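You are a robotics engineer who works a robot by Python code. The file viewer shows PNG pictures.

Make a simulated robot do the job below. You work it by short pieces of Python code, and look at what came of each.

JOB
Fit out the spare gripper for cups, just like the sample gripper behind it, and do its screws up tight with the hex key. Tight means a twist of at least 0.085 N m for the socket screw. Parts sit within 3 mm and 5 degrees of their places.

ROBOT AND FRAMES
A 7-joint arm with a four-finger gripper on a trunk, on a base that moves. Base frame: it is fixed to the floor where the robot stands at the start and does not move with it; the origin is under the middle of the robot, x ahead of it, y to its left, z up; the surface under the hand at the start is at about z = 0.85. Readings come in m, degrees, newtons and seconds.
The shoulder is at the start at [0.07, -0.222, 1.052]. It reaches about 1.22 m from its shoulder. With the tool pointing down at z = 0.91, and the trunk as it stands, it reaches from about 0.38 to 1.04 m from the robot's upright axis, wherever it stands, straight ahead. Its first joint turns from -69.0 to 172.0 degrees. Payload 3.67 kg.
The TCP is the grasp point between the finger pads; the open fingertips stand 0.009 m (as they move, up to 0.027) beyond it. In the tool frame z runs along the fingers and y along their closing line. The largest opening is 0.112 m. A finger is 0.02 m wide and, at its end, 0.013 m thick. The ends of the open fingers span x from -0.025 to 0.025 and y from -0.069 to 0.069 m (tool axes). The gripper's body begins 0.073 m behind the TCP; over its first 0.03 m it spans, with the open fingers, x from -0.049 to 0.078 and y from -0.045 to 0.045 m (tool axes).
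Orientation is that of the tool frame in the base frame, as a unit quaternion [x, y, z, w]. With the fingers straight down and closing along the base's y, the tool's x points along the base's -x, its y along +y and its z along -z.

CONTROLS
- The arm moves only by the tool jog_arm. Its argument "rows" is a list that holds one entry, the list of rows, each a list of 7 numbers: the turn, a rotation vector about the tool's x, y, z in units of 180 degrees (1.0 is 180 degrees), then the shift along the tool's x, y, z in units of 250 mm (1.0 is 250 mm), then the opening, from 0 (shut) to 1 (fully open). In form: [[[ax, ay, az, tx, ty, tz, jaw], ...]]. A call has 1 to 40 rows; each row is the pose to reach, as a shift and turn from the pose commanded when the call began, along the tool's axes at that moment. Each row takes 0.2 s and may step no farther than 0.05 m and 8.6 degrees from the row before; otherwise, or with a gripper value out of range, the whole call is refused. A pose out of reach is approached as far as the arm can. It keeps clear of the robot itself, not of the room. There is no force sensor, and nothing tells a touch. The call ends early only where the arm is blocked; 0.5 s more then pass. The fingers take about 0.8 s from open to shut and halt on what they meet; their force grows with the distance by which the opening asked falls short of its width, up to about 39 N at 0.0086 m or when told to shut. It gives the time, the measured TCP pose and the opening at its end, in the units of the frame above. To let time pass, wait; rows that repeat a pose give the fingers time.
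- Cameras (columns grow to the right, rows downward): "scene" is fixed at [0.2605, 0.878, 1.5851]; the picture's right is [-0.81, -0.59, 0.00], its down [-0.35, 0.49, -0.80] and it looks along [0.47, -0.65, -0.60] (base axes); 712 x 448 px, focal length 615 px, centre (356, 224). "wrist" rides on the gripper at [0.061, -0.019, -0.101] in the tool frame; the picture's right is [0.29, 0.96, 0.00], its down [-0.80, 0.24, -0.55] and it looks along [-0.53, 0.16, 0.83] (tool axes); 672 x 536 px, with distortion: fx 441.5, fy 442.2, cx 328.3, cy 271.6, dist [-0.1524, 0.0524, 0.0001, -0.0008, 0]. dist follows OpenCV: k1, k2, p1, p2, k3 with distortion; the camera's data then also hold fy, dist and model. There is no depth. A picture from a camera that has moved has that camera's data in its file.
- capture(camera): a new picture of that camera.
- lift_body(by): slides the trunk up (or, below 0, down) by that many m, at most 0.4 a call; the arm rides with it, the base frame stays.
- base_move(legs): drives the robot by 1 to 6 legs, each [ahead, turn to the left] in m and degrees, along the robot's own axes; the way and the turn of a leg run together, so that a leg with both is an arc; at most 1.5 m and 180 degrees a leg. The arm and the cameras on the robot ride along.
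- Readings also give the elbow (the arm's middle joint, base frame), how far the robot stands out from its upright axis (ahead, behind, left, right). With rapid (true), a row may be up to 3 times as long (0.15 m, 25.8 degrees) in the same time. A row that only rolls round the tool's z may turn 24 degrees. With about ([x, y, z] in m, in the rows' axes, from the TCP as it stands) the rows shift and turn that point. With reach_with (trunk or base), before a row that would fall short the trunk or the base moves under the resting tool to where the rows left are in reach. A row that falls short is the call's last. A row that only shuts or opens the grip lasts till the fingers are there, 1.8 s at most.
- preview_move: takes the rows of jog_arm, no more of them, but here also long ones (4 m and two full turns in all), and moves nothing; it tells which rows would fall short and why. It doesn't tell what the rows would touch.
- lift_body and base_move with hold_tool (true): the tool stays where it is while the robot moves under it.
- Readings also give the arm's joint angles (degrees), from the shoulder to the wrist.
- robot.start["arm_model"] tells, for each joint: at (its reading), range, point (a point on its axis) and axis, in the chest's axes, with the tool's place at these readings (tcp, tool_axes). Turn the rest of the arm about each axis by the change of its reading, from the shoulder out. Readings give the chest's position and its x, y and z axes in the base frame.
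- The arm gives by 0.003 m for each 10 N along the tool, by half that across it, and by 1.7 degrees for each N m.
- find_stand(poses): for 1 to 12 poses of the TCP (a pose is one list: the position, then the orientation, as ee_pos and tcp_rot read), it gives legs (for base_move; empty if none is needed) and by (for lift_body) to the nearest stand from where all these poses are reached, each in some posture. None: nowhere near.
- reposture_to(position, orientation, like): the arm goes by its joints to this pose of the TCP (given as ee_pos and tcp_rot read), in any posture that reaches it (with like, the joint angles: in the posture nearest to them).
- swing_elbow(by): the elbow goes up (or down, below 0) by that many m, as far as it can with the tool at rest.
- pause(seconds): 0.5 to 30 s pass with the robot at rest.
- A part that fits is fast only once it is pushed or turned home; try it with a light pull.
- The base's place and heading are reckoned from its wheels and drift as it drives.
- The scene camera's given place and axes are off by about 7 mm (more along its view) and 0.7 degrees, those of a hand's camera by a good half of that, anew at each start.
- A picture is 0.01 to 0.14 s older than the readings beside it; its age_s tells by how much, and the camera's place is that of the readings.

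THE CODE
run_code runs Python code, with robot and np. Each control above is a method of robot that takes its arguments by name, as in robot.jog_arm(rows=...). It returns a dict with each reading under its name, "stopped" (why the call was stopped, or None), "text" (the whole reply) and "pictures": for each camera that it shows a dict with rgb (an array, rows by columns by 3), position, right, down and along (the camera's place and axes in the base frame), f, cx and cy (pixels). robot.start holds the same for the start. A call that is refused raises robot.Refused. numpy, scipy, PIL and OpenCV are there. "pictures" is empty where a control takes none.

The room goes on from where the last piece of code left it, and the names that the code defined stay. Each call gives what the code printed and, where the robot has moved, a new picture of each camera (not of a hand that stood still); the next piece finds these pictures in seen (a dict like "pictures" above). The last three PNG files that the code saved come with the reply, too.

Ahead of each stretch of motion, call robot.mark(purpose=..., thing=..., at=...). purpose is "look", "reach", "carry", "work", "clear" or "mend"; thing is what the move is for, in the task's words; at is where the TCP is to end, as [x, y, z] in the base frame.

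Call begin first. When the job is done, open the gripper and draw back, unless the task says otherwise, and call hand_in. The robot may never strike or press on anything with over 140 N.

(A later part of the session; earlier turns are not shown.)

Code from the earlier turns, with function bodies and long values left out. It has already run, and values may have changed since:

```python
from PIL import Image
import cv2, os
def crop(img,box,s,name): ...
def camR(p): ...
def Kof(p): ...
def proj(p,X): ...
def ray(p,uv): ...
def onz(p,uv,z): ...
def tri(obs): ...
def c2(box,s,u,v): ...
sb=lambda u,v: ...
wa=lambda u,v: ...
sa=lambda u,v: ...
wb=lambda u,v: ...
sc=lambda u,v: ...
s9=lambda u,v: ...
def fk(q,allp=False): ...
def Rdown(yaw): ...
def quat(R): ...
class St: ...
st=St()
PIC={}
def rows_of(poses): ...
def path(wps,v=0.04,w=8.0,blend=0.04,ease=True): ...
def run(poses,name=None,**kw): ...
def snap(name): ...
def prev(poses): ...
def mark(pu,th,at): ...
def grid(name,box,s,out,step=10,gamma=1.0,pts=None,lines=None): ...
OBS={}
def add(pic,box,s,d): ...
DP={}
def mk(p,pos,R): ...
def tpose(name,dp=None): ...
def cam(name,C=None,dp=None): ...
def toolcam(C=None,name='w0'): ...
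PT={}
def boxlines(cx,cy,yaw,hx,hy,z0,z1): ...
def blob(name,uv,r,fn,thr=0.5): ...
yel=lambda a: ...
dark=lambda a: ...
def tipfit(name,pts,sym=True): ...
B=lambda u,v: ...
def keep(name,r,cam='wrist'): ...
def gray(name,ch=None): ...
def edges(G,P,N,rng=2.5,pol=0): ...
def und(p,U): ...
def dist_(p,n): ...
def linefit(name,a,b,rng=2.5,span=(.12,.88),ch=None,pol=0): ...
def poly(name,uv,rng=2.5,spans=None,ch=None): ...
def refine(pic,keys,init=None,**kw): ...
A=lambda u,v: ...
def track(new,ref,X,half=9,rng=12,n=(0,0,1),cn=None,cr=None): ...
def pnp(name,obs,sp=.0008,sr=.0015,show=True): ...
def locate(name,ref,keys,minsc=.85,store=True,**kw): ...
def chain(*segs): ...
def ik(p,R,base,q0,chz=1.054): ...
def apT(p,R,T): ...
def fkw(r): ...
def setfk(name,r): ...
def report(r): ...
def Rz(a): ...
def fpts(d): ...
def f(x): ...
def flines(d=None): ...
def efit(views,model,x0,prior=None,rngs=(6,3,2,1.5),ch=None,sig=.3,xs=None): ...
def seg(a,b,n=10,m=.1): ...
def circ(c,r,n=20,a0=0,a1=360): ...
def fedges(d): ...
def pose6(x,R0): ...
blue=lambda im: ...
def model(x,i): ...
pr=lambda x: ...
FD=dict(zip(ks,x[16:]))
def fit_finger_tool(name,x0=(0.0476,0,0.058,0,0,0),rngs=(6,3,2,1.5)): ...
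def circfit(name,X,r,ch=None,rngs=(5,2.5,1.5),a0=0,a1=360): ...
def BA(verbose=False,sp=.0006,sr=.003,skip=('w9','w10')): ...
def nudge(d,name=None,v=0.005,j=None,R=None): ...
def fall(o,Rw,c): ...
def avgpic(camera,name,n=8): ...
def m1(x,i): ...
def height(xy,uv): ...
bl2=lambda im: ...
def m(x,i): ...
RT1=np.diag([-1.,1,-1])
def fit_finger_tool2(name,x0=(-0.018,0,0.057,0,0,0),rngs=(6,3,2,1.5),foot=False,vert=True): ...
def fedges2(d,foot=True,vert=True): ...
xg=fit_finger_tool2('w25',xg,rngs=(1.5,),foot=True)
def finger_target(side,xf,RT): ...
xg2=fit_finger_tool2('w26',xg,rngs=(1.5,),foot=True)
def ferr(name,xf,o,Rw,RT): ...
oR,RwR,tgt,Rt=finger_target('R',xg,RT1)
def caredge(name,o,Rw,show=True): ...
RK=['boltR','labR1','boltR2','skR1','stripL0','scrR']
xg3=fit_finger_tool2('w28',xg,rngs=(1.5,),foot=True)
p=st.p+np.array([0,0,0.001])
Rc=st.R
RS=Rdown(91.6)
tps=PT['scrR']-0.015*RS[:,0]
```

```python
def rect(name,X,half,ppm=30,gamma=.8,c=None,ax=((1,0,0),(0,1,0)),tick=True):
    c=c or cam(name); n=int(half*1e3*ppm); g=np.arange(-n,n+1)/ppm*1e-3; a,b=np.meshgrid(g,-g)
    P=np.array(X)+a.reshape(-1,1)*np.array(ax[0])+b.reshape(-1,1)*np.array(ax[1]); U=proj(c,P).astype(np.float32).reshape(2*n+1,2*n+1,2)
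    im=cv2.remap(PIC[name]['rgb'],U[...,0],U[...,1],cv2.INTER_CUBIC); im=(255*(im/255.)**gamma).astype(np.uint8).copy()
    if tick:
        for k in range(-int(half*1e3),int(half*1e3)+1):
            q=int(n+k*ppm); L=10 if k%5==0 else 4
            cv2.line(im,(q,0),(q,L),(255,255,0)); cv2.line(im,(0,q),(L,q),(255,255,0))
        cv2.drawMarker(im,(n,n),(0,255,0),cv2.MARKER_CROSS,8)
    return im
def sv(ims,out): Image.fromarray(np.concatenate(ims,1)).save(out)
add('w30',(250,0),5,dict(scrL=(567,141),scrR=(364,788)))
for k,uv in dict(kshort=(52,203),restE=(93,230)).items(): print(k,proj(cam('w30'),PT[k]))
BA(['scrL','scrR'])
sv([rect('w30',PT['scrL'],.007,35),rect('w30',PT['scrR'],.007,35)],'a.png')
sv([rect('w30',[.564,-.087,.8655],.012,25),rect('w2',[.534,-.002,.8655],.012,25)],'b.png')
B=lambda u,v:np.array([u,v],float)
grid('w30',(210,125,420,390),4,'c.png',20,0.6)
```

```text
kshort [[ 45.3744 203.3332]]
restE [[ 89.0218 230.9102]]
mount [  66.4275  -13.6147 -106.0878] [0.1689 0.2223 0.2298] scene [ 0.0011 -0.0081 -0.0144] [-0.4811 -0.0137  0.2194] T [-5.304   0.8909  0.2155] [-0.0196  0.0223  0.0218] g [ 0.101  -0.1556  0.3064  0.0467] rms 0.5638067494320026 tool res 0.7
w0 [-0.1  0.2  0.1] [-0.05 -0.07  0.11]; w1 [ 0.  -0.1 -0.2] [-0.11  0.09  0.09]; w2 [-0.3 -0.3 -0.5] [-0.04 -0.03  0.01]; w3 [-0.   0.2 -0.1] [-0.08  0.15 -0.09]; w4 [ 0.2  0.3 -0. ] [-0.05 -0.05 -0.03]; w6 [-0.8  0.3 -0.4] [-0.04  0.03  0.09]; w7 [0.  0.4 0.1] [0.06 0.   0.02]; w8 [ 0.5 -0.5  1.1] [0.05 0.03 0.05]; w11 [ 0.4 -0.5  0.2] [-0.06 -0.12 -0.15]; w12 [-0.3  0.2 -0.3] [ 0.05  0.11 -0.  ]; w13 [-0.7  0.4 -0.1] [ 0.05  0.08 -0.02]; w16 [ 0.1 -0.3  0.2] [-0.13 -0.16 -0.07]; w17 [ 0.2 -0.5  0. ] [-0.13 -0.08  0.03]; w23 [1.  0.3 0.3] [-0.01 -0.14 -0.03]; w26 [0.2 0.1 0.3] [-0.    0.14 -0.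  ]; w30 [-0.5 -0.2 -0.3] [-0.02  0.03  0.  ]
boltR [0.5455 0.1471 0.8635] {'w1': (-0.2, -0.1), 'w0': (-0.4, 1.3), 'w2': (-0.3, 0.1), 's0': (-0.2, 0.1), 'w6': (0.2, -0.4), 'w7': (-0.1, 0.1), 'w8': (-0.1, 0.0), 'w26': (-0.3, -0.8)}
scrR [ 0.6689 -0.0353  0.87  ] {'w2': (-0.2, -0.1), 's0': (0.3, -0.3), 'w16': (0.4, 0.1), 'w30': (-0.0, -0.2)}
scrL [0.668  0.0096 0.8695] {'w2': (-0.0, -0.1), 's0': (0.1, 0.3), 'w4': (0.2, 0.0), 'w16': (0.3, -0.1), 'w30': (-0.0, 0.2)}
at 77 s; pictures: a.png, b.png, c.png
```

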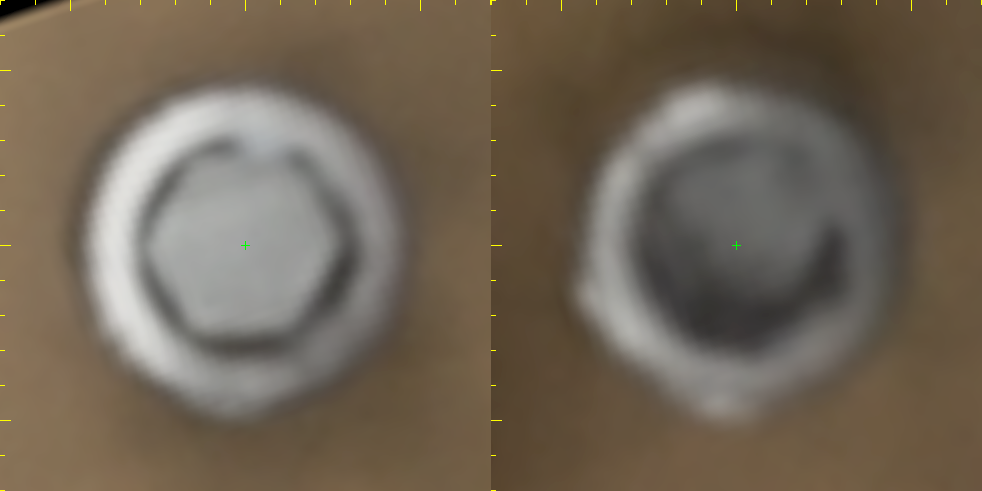

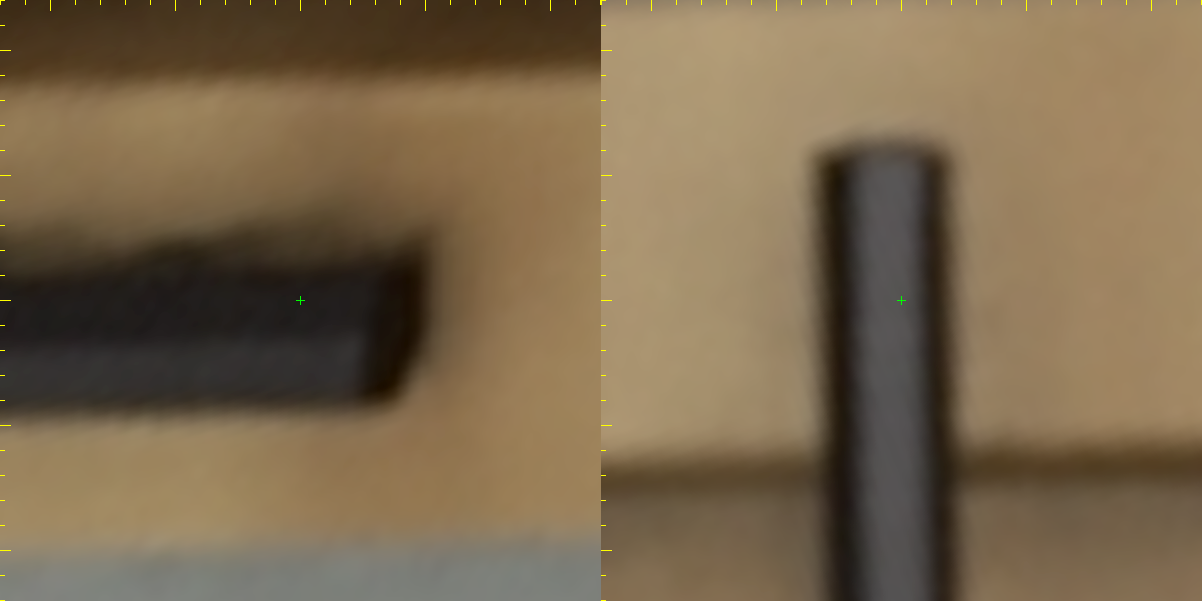

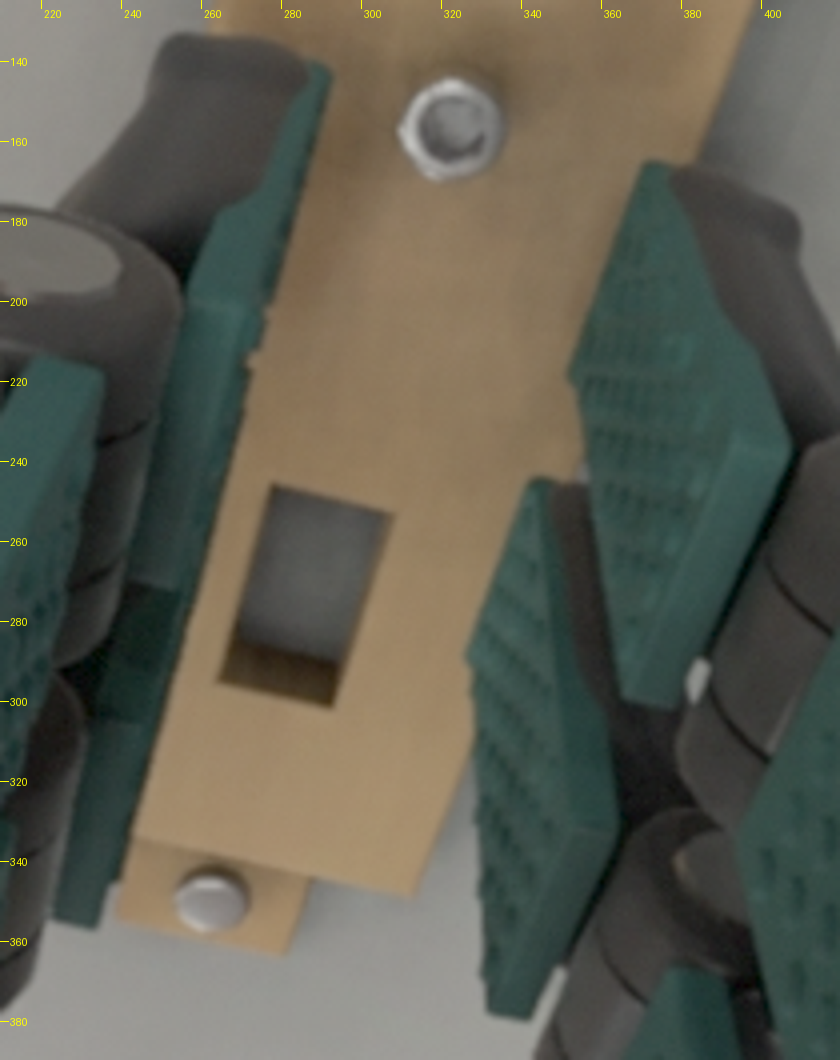

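```python
B=lambda u,v:np.array(c2((210,125),4,u,v))
print(tipfit('w30',[(B(333,70),(1,-1,'o')),(B(645,158),(1,1,'o')),(B(567,375),(1,1,'i')),(B(532,478),(-1,1,'i')),(B(464,657),(-1,1,'o'))]))
t,R=tpose('w30'); print(t-st.p,R.T@(PT['scrR']-t))
tps=PT['scrR']-0.015*RS[:,0]; err=t-st.p
r=run(path([(np.r_[tps[:2]-err[:2]*.8,0.890],RS,.15)],v=0.012),'31')
def head(name,X0,r=.0045,a0=0,a1=360):
    u,rr,e=circfit(name,X0,r,rngs=(5,2.5,1.5),a0=a0,a1=a1); return u,rr,e
PT['pk0']=onz(cam('w30'),B(272,482),.859);PT['pk1']=onz(cam('w30'),B(396,514),.859);PT['pk2']=onz(cam('w30'),B(333,710),.859);PT['nailR']=onz(cam('w30'),B(212,903),.8555);PT['restE2']=onz(cam('w30'),(93,230),.863); PT['ksh2']=onz(cam('w30'),(51,203),.866)
t,R=locate('w31','w30',['scrL','scrR','restE2','ksh2'],half=14,store=False,minsc=.7); print('screw in tool',R.T@(PT['scrR']-t)*1e3,t)
grid('w31',(250,110,410,270),6,'a.png',20,0.7,lines=[proj(cam('w31'),circ(PT['scrR'],.0045))])
```

```text
(array([0.0001, 0.0126, 0.0266]), array([ 0.1, -0.4,  0.1, -0. , -0.3,  1.1, -0.2, -0.8,  0.3,  0.1]))
[ 0.0011 -0.0009  0.0024] [ 0.016  -0.0008  0.0473]
t 77.7 stop None cmd [ 0.6684 -0.0496  0.89  ] ee-cmd [ 1.9 -0.4  0.2] fk-cmd [1.9 0.  2.8] rot [-0.27  0.26  0.04] fkrot [-0.27  0.14  0.06] gap 0.017 
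   q [96.3, 71.6, 75.5, 121.7, 87.1, 82.0, -41.7] chest [0.0767, 0.3151, 1.1727] elbow [0.3419, -0.3917, 1.1854] [210.0, -130.0]
pnp w31 [-0.99 -0.18 -0.6 ] [ 0.02 -0.04 -0.01] res [-0.  -0.1 -0.1  0.2  0.2 -0.  -0.1 -0.1]
screw in tool [14.5255  0.081  22.1554] [ 0.6693 -0.0497  0.8922]
at 78 s; pictures: scene, wrist, a.png
```

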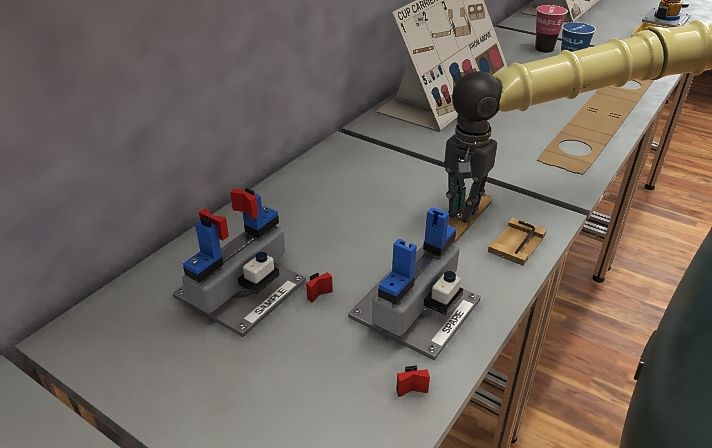

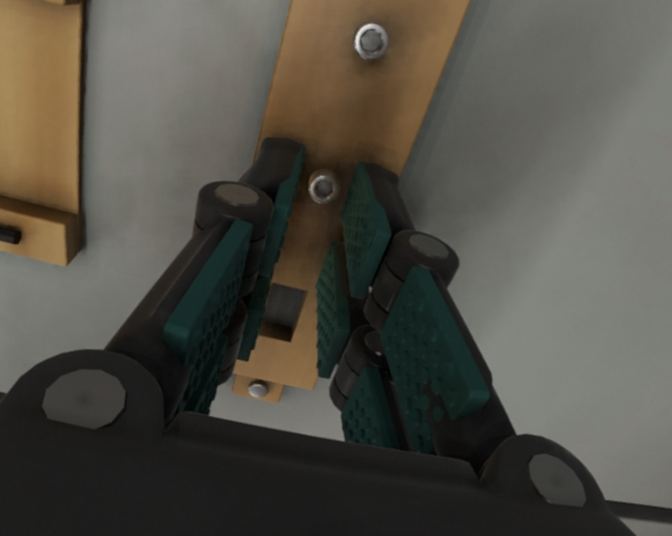

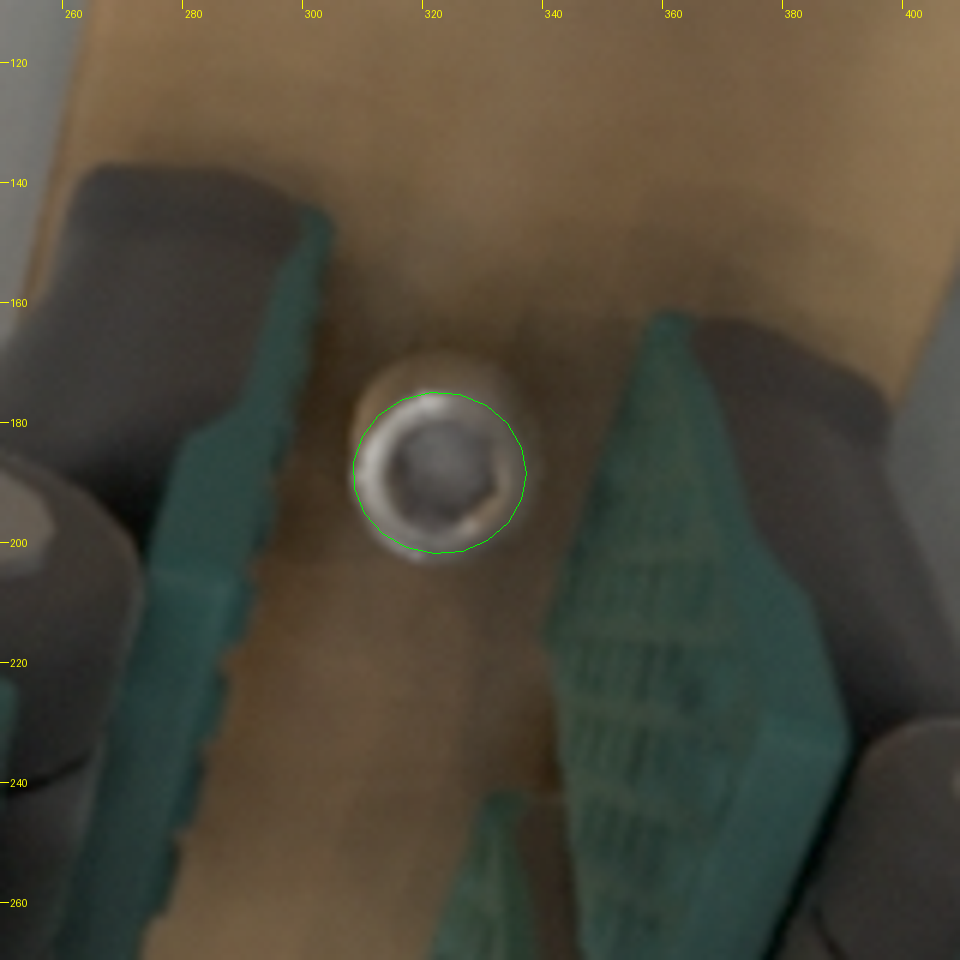

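```python
p=st.p+[0,0,-0.0035]
r=run([(p,RS,.14),(p,RS,.14),(p,RS,.02)],'32')
t,R=locate('w32','w31',['scrL','restE2','ksh2'],half=14,store=False,minsc=.7); print('screw in tool',R.T@(PT['scrR']-t)*1e3,t)
grid('w32',(250,110,410,270),6,'a.png',20,0.7,lines=[proj(cam('w32'),circ(PT['scrR'],.0045))])
```

```text
t 78.7 stop None cmd [ 0.6684 -0.0496  0.8865] ee-cmd [2.  0.  1.8] fk-cmd [2.  0.3 2.8] rot [0.06 0.1  0.04] fkrot [ 0.08 -0.06  0.08] gap 0.0099 
   q [96.1, 71.7, 75.3, 121.7, 86.9, 81.3, -41.8] chest [0.0767, 0.3151, 1.1727] elbow [0.3429, -0.3892, 1.1859] [210.0, -130.0]
skip ksh2 0
pnp w32 [-0.83 -0.05 -0.19] [ 0.    0.   -0.01] res [-0.  0. -0. -0.]
screw in tool [13.9598 -0.2638 19.1399] [ 0.6696 -0.0493  0.8891]
at 79 s; pictures: scene, wrist, a.png
```

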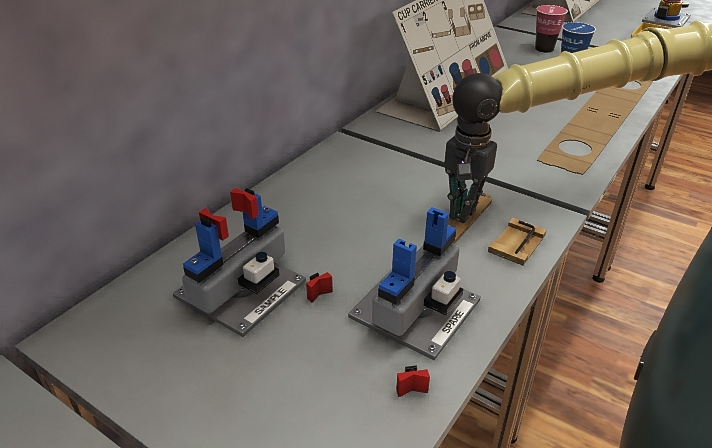

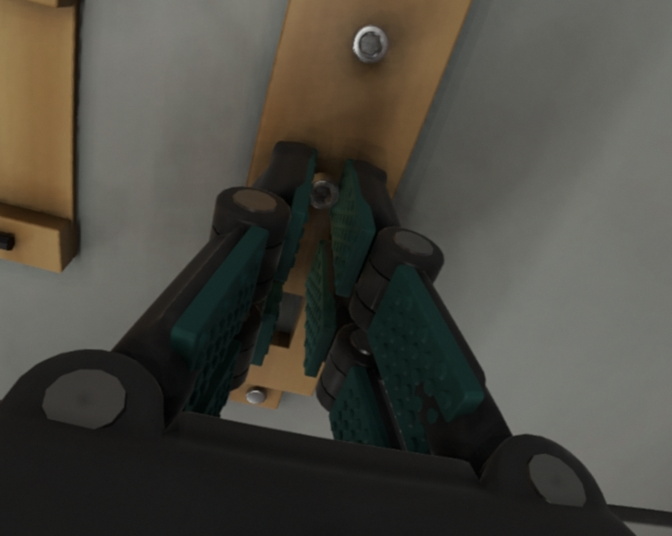

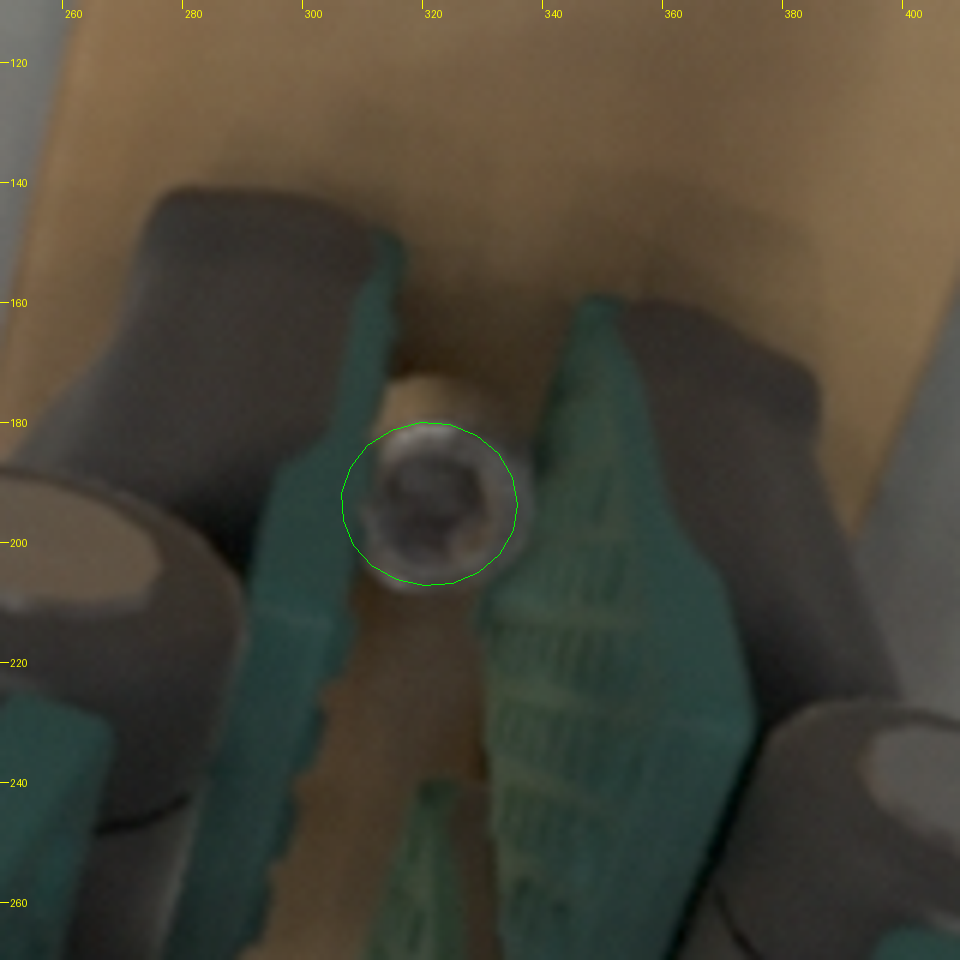

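```python
scT=np.array([0.0139,0,0.0191]); JS=.02
holeR=oR+[0,0,0.007]; tgt=holeR-RS@(scT+[0,0,0.020]); print(tgt)
mark('carry','screw',tgt+[0,0,-0.007])
p=st.p.copy()
ps=chain([(p+[0,0,0.004],RS,JS),(p+[0,0,0.014],RS,JS)],lambda:path([(p+[0,0,0.06],RS,JS),((0.635,0.05,1.025),RS,JS),(tgt+[0,-0.012,0.022],RS,JS),(tgt+[0,0,0.014],RS,JS)],v=.035))
r=run(ps,'33')
grid('w33',(250,20,410,240),5,'a.png',20,0.6,lines=[proj(cam('w33'),oR+l@RwR.T) for l in flines()])
grid('s33',(415,180,475,250),14,'b.png',10,0.7)
```

```text
[0.615  0.122  1.0033]
t 81.4 stop None cmd [0.615  0.122  1.0173] ee-cmd [0.9 1.5 0.6] fk-cmd [0.5 1.1 1. ] rot [-0.02  0.02  0.04] fkrot [-0.   -0.06 -0.09] gap 0.0099 
   q [102.2, 57.6, 84.5, 131.4, 98.0, 89.3, -18.2] chest [0.0765, 0.3148, 1.1782] elbow [0.4511, -0.3236, 1.2404] [190.0, -150.0]
at 81 s; pictures: scene, wrist, a.png, b.png
```

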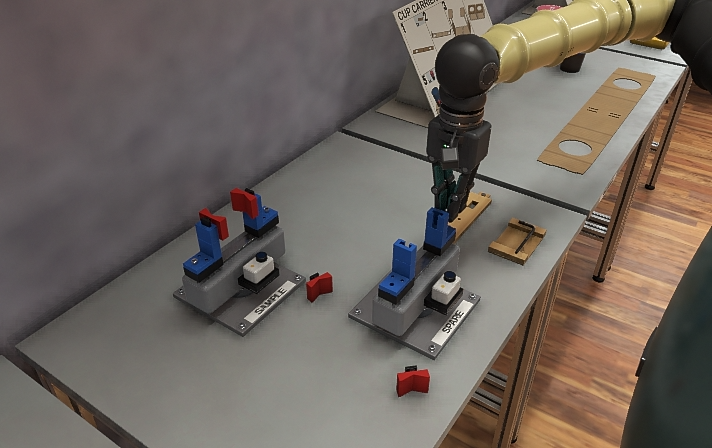

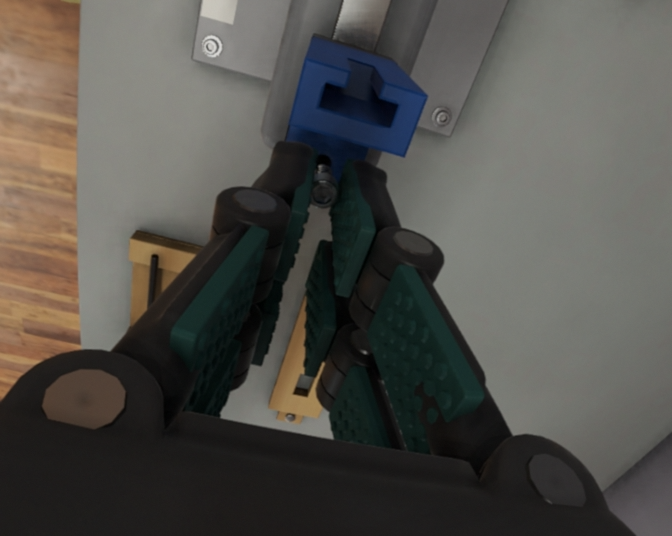

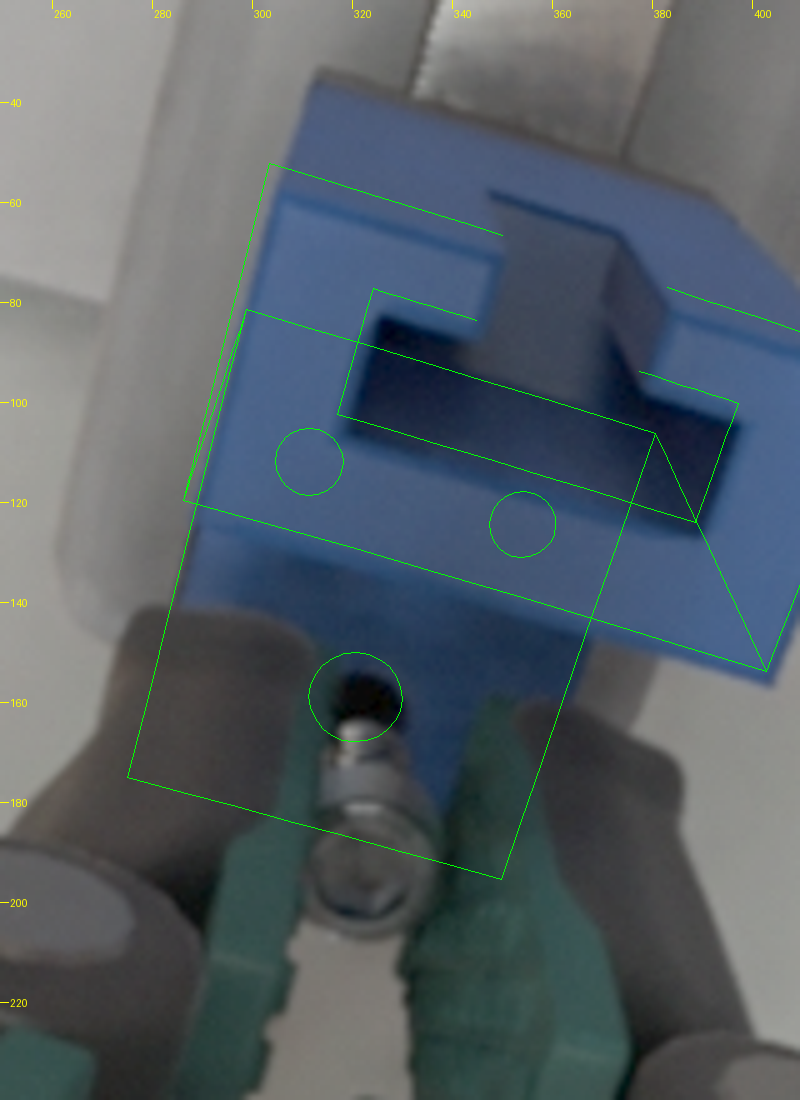

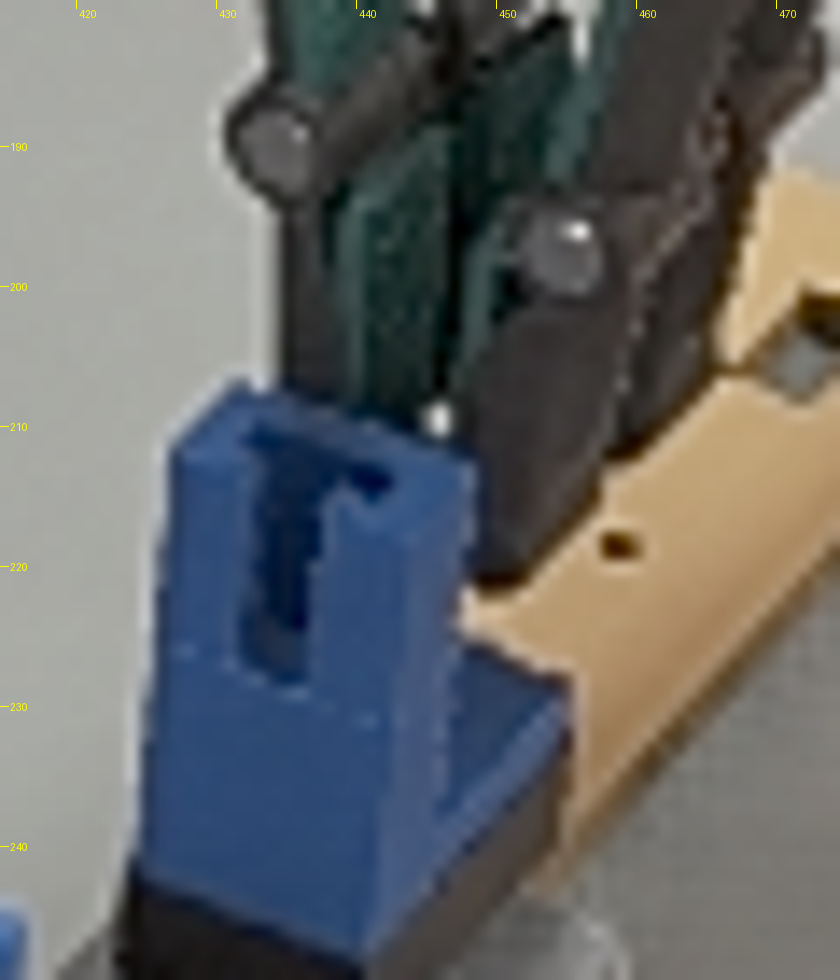

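```python
def ftop(d):
    P=fpts(d); return [seg(P[a],P[b],n) for a,b,n in [('TB+','TB-',16),('TB+','TF+',8),('TB-','TF-',8),('S0+','S0-',10),('S0+','S1+',4),('S0-','S1-',4),('S1+','N1+',4),('S1-','N1-',4)]]
def fit_hand(name,lines,d0=None,rngs=(6,3,2,1.5),ch=bl2,obs=(),box=(250,20,440,240),sp=.001,sr=.0015,out='a.png'):
    X=np.array([x for x,_ in obs]).reshape(-1,3);U=np.array([u for _,u in obs]).reshape(-1,2)
    pr=lambda x:np.r_[x/np.array([sp]*3+[sr]*3),((proj(cam(name,None,x),X)-U)/.15).ravel() if len(obs) else []]
    x,e=efit([(lambda x:cam(name,None,x),name)],lambda x,i:lines,DP.get(name,np.zeros(6)) if d0 is None else d0,pr,rngs=rngs,ch=ch,xs=1e-3)
    DP[name]=x; print('hand',(x[:3]*1e3).round(2),np.degrees(x[3:]).round(2),'err',round(e,2))
    grid(name,box,5,out,20,0.6,lines=[proj(cam(name),l) for l in lines]); return tpose(name)
t,R=locate('w33','w28',['boltR','labR1','boltR2','restA'][:3],half=7,store=False)
t28,R28=tpose('w28'); oRs=t28+R28@((xg+xg2+xg3)/3)[:3]; oRs[2]=oR[2]; print(oRs-oR)
P=fpts(FD)
L=[oRs+l@RwR.T for l in ftop(FD)+[seg(P['Fb+'],P['Fb-'],12),seg(P['Fb+'],P['TF+'],10),seg(P['Fb-'],P['TF-'],10),circ(P['h'],.0036,10,120,240)]]
t,R=fit_hand('w33',L,rngs=(3,2,1.5))
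print('hole in tool',R.T@(oRs+[0,0,.007]-t)*1e3)
tc=toolcam()
grid('w33',(295,140,355,220),12,'b.png',10,0.5,lines=[proj(tc,circ(scT+[0,0,dz],rr)) for dz,rr in((0,.005),(.006,.005),(.018,.003))])
```

```text
pnp w33 [-0.91  0.44 -1.5 ] [0.01 0.04 0.04] res [ 0.  -0.   0.1  0.1 -0.1 -0.2]
[-0.0002 -0.0005  0.    ]
hand [-1.    0.3  -0.09] [-0.19 -0.23 -0.29] err 0.06
hole in tool [12.2013 -0.1236 53.9238]
at 81 s; pictures: a.png, b.png
```

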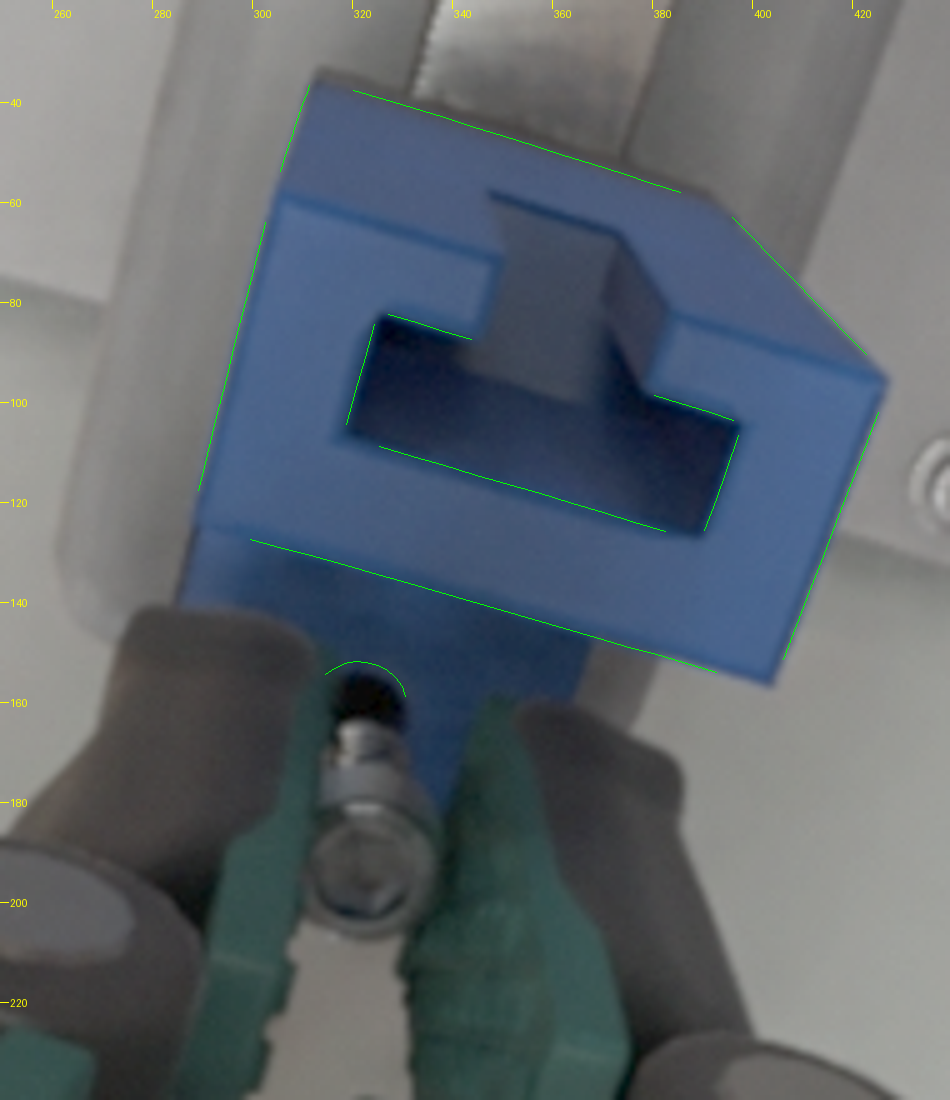

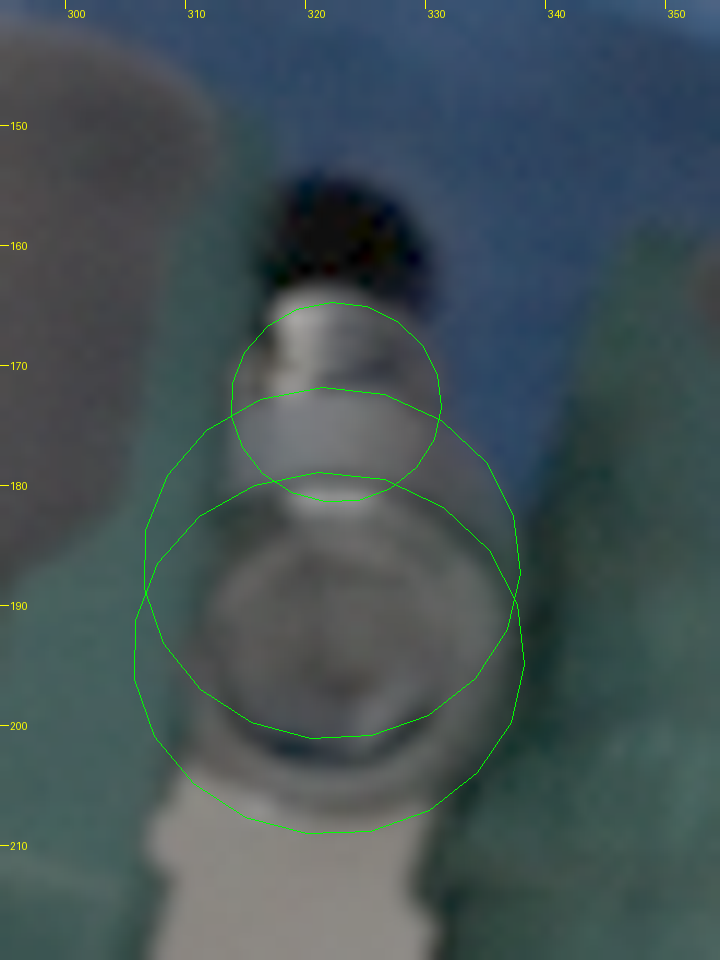

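```python
scT=np.array([0.0140,0,0.0191]); tipT=scT+[0,0,.020]
e=t+R@tipT-(oRs+[0,0,.007]); print(e*1e3)
r=nudge([-e[0]*1e3,-e[1]*1e3,-(e[2]*1e3-2.2)],'34',v=0.007)
t,R=locate('w34','w33',['boltR','labR1','boltR2'],half=7,store=False)
t,R=fit_hand('w34',L[:-1],rngs=(4,2,1.5)); e=t+R@tipT-(oRs+[0,0,.007]); print('tip - hole',e*1e3)
grid('w34',(295,140,355,220),12,'b.png',10,0.5,lines=[proj(cam('w34'),circ(oRs+[0,0,.007],.0036))])
```

```text
[ 0.0108  1.8498 14.818 ]
t 82.0 stop None cmd [0.6149 0.1202 1.0047] ee-cmd [1.  0.3 1.5] fk-cmd [0.8 0.3 1.7] rot [0.06 0.1  0.04] fkrot [ 0.07 -0.04  0.08] gap 0.0099 
   q [101.5, 58.0, 83.7, 131.6, 96.8, 88.5, -18.6] chest [0.0768, 0.3147, 1.1782] elbow [0.4449, -0.3288, 1.2378] [190.0, -150.0]
pnp w34 [-0.03 -0.68 -0.13] [-0.02 -0.02 -0.29] res [ 0.  -0.2  0.1 -0.2 -0.2  0.5]
hand [-0.63 -0.44  0.51] [-0.92 -0.12 -0.33] err 0.12
tip - hole [ 0.5703 -2.0119  3.3444]
at 82 s; pictures: scene, wrist, a.png, b.png
```

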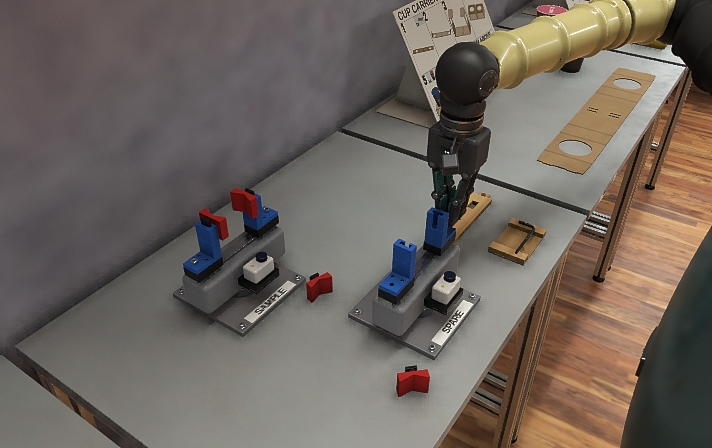

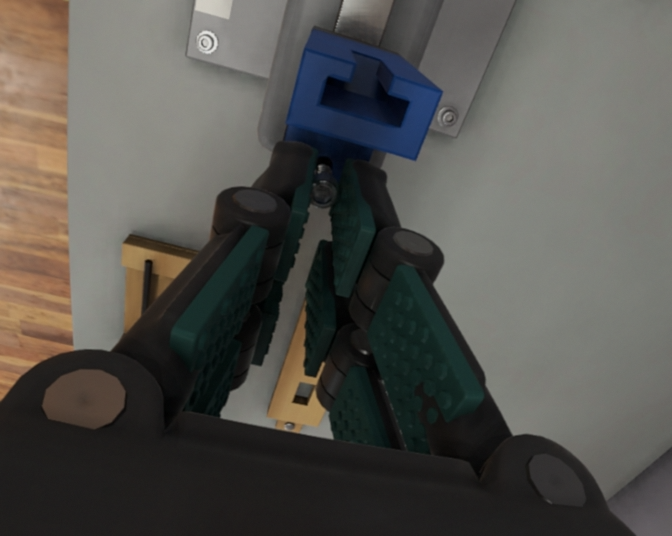

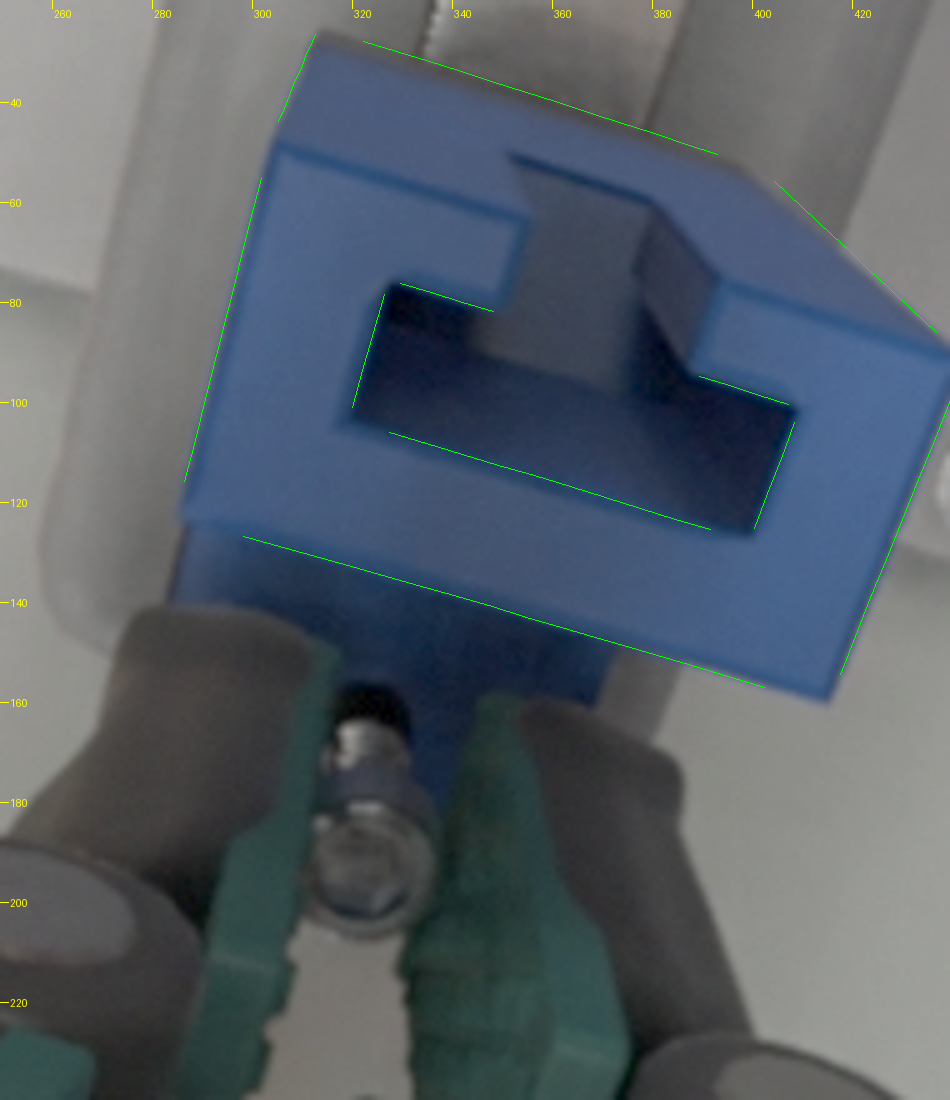

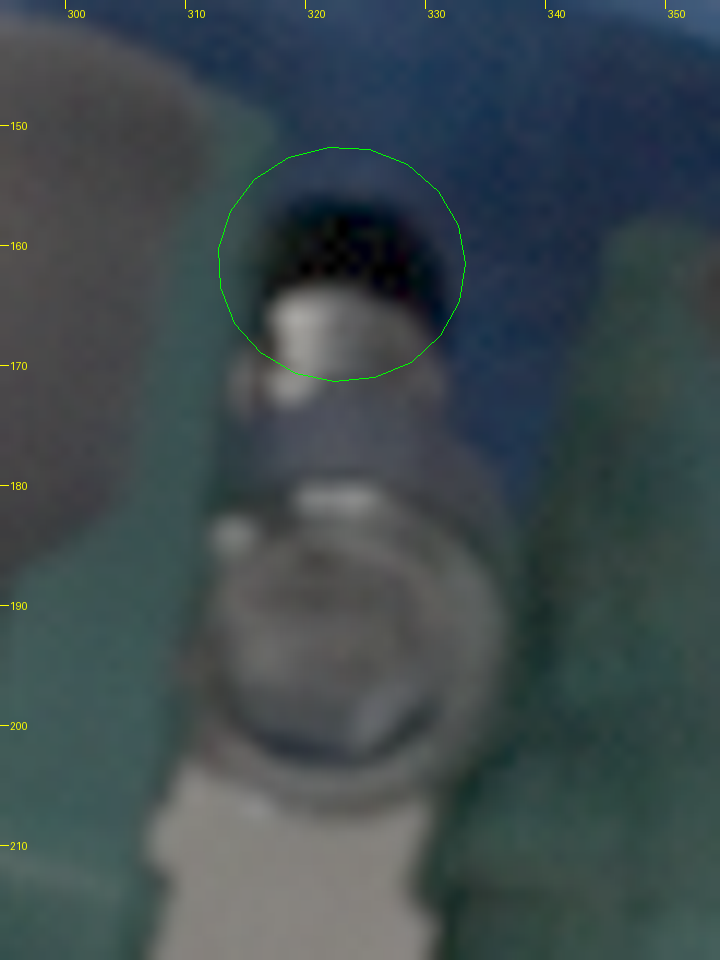

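```python
Ltop=[oRs+l@RwR.T for l in ftop(FD)]
for nm in('w33','w34'):
    DP.pop(nm); t,R=fit_hand(nm,Ltop,d0=np.array([-.6,.3,0,0,0,0])*1e-3 if nm=='w33' else np.array([-.6,.3,0.3,0,0,0])*1e-3,rngs=(8,4,2,1.5),sr=.0005,sp=.003)
    h=R.T@(oRs+[0,0,.007]-t); print(nm,'hole in tool (top face)',h*1e3)
    m=lambda x,i:[circ((x[0],x[1],h[2]),.0035,14,-35,70)]
    x,e=efit([(tc,nm)],m,onz(tc,(322.8,163.5 if nm=='w33' else 165.5),h[2])[:2],None,rngs=(3,1.5),ch=lambda im:im[...,2],xs=1e-3); print('   from rim',x*1e3,e)
grid('w34',(295,140,355,220),12,'b.png',10,0.5,lines=[proj(tc,circ(np.r_[x,h[2]],.0035)),proj(tc,circ(tipT,.003))])
```

```text
hand [-0.77  0.32 -0.18] [ 0.   -0.   -0.02] err 0.08
w33 hole in tool (top face) [11.9993 -0.0803 53.8795]
   from rim [11.5154  0.1108] 0.025513109073699334
hand [-0.85 -0.3  -0.28] [-0.   -0.   -0.57] err 0.06
w34 hole in tool (top face) [15.2389 -0.3058 41.8705]
   from rim [14.8756 -0.4913] 0.10607923972302616
at 82 s; pictures: a.png, b.png
```

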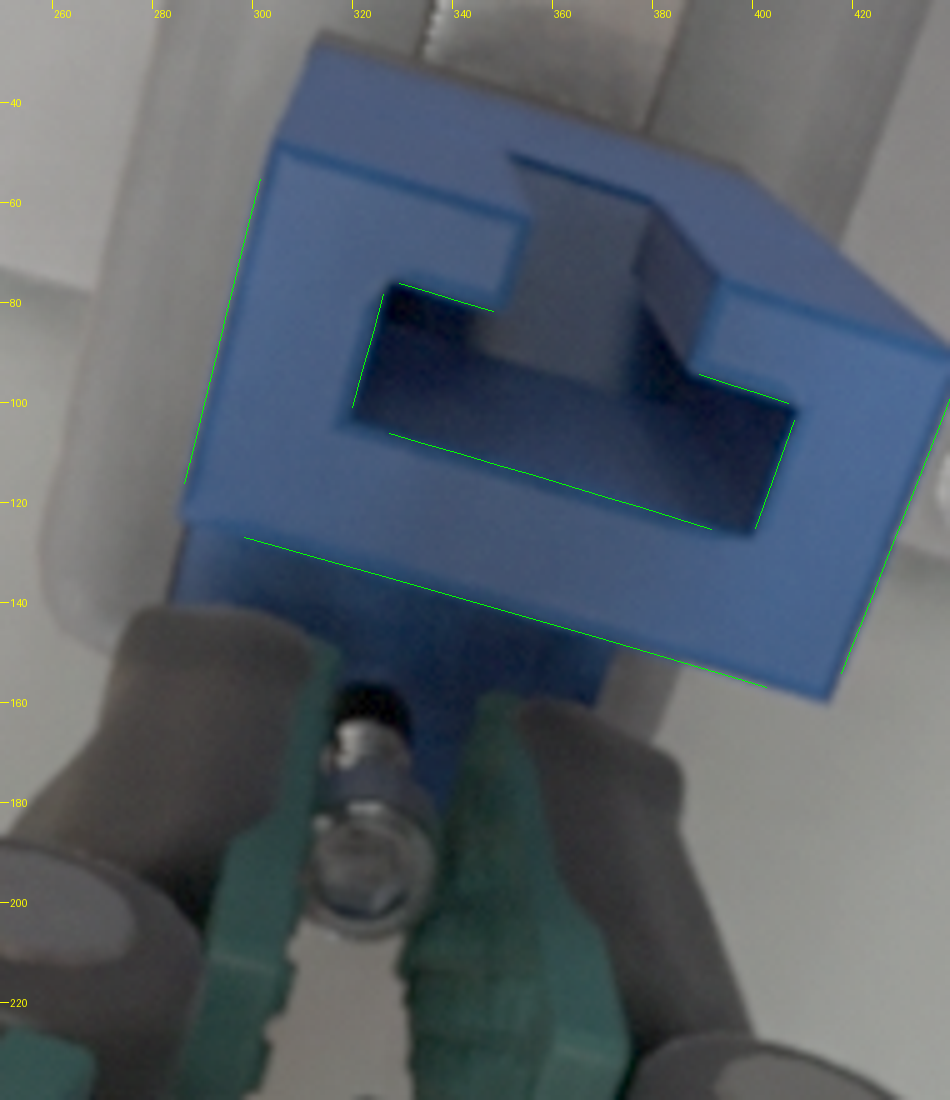

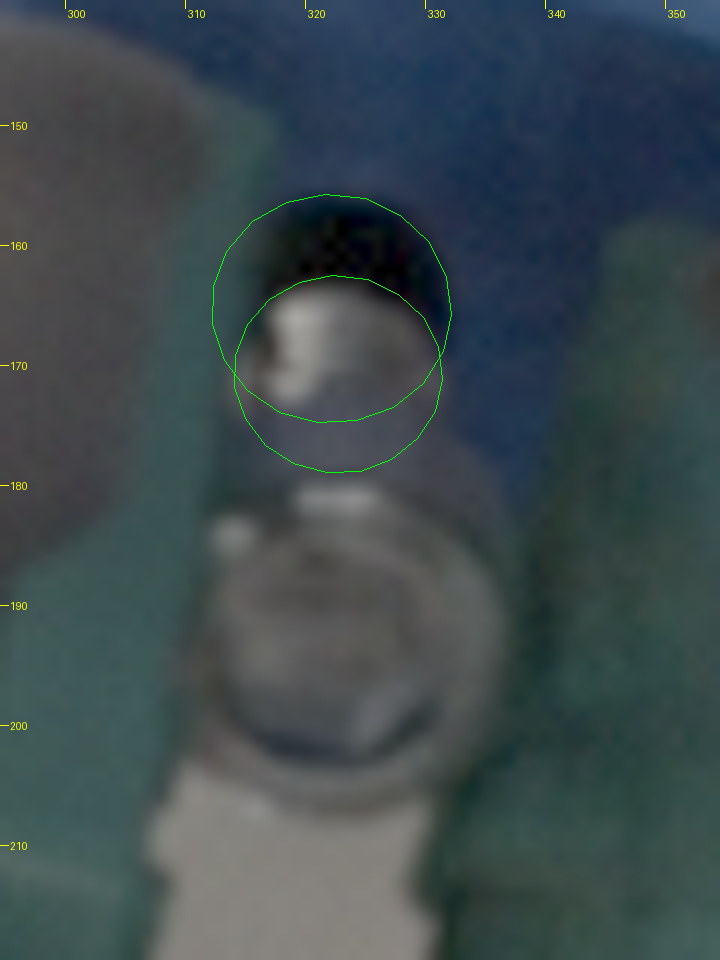

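```python
r=nudge([-0.4,1.0,-1.5],'35')
def holeintool(nm,Ltop,o):
    t,R=fit_hand(nm,Ltop,d0=np.array([-.7,0,0,0,0,0])*1e-3,rngs=(8,4,2,1.5),sr=.0005,sp=.003)
    h=R.T@(o+[0,0,.007]-t); print(nm,'hole in tool (top face)',h*1e3); return h
h=holeintool('w35',Ltop,oRs)
grid('w35',(295,140,355,220),12,'b.png',10,0.5,lines=[proj(tc,circ(h,.0035)),proj(tc,circ(tipT,.003))])
```

```text
t 82.6 stop None cmd [0.6145 0.1212 1.0032] ee-cmd [ 1.  -1.5  0.5] fk-cmd [ 0.6 -0.5  1.5] rot [0.06 0.1  0.04] fkrot [ 0.03 -0.07  0.06] gap 0.0099 
   q [101.4, 58.0, 83.6, 131.7, 96.6, 88.4, -18.5] chest [0.0767, 0.3149, 1.1782] elbow [0.4484, -0.3297, 1.2366] [190.0, -150.0]
hand [-0.17 -0.42 -0.43] [ 0.   -0.   -0.04] err 0.14
w35 hole in tool (top face) [15.1191 -0.2522 40.099 ]
at 83 s; pictures: scene, wrist, a.png, b.png
```

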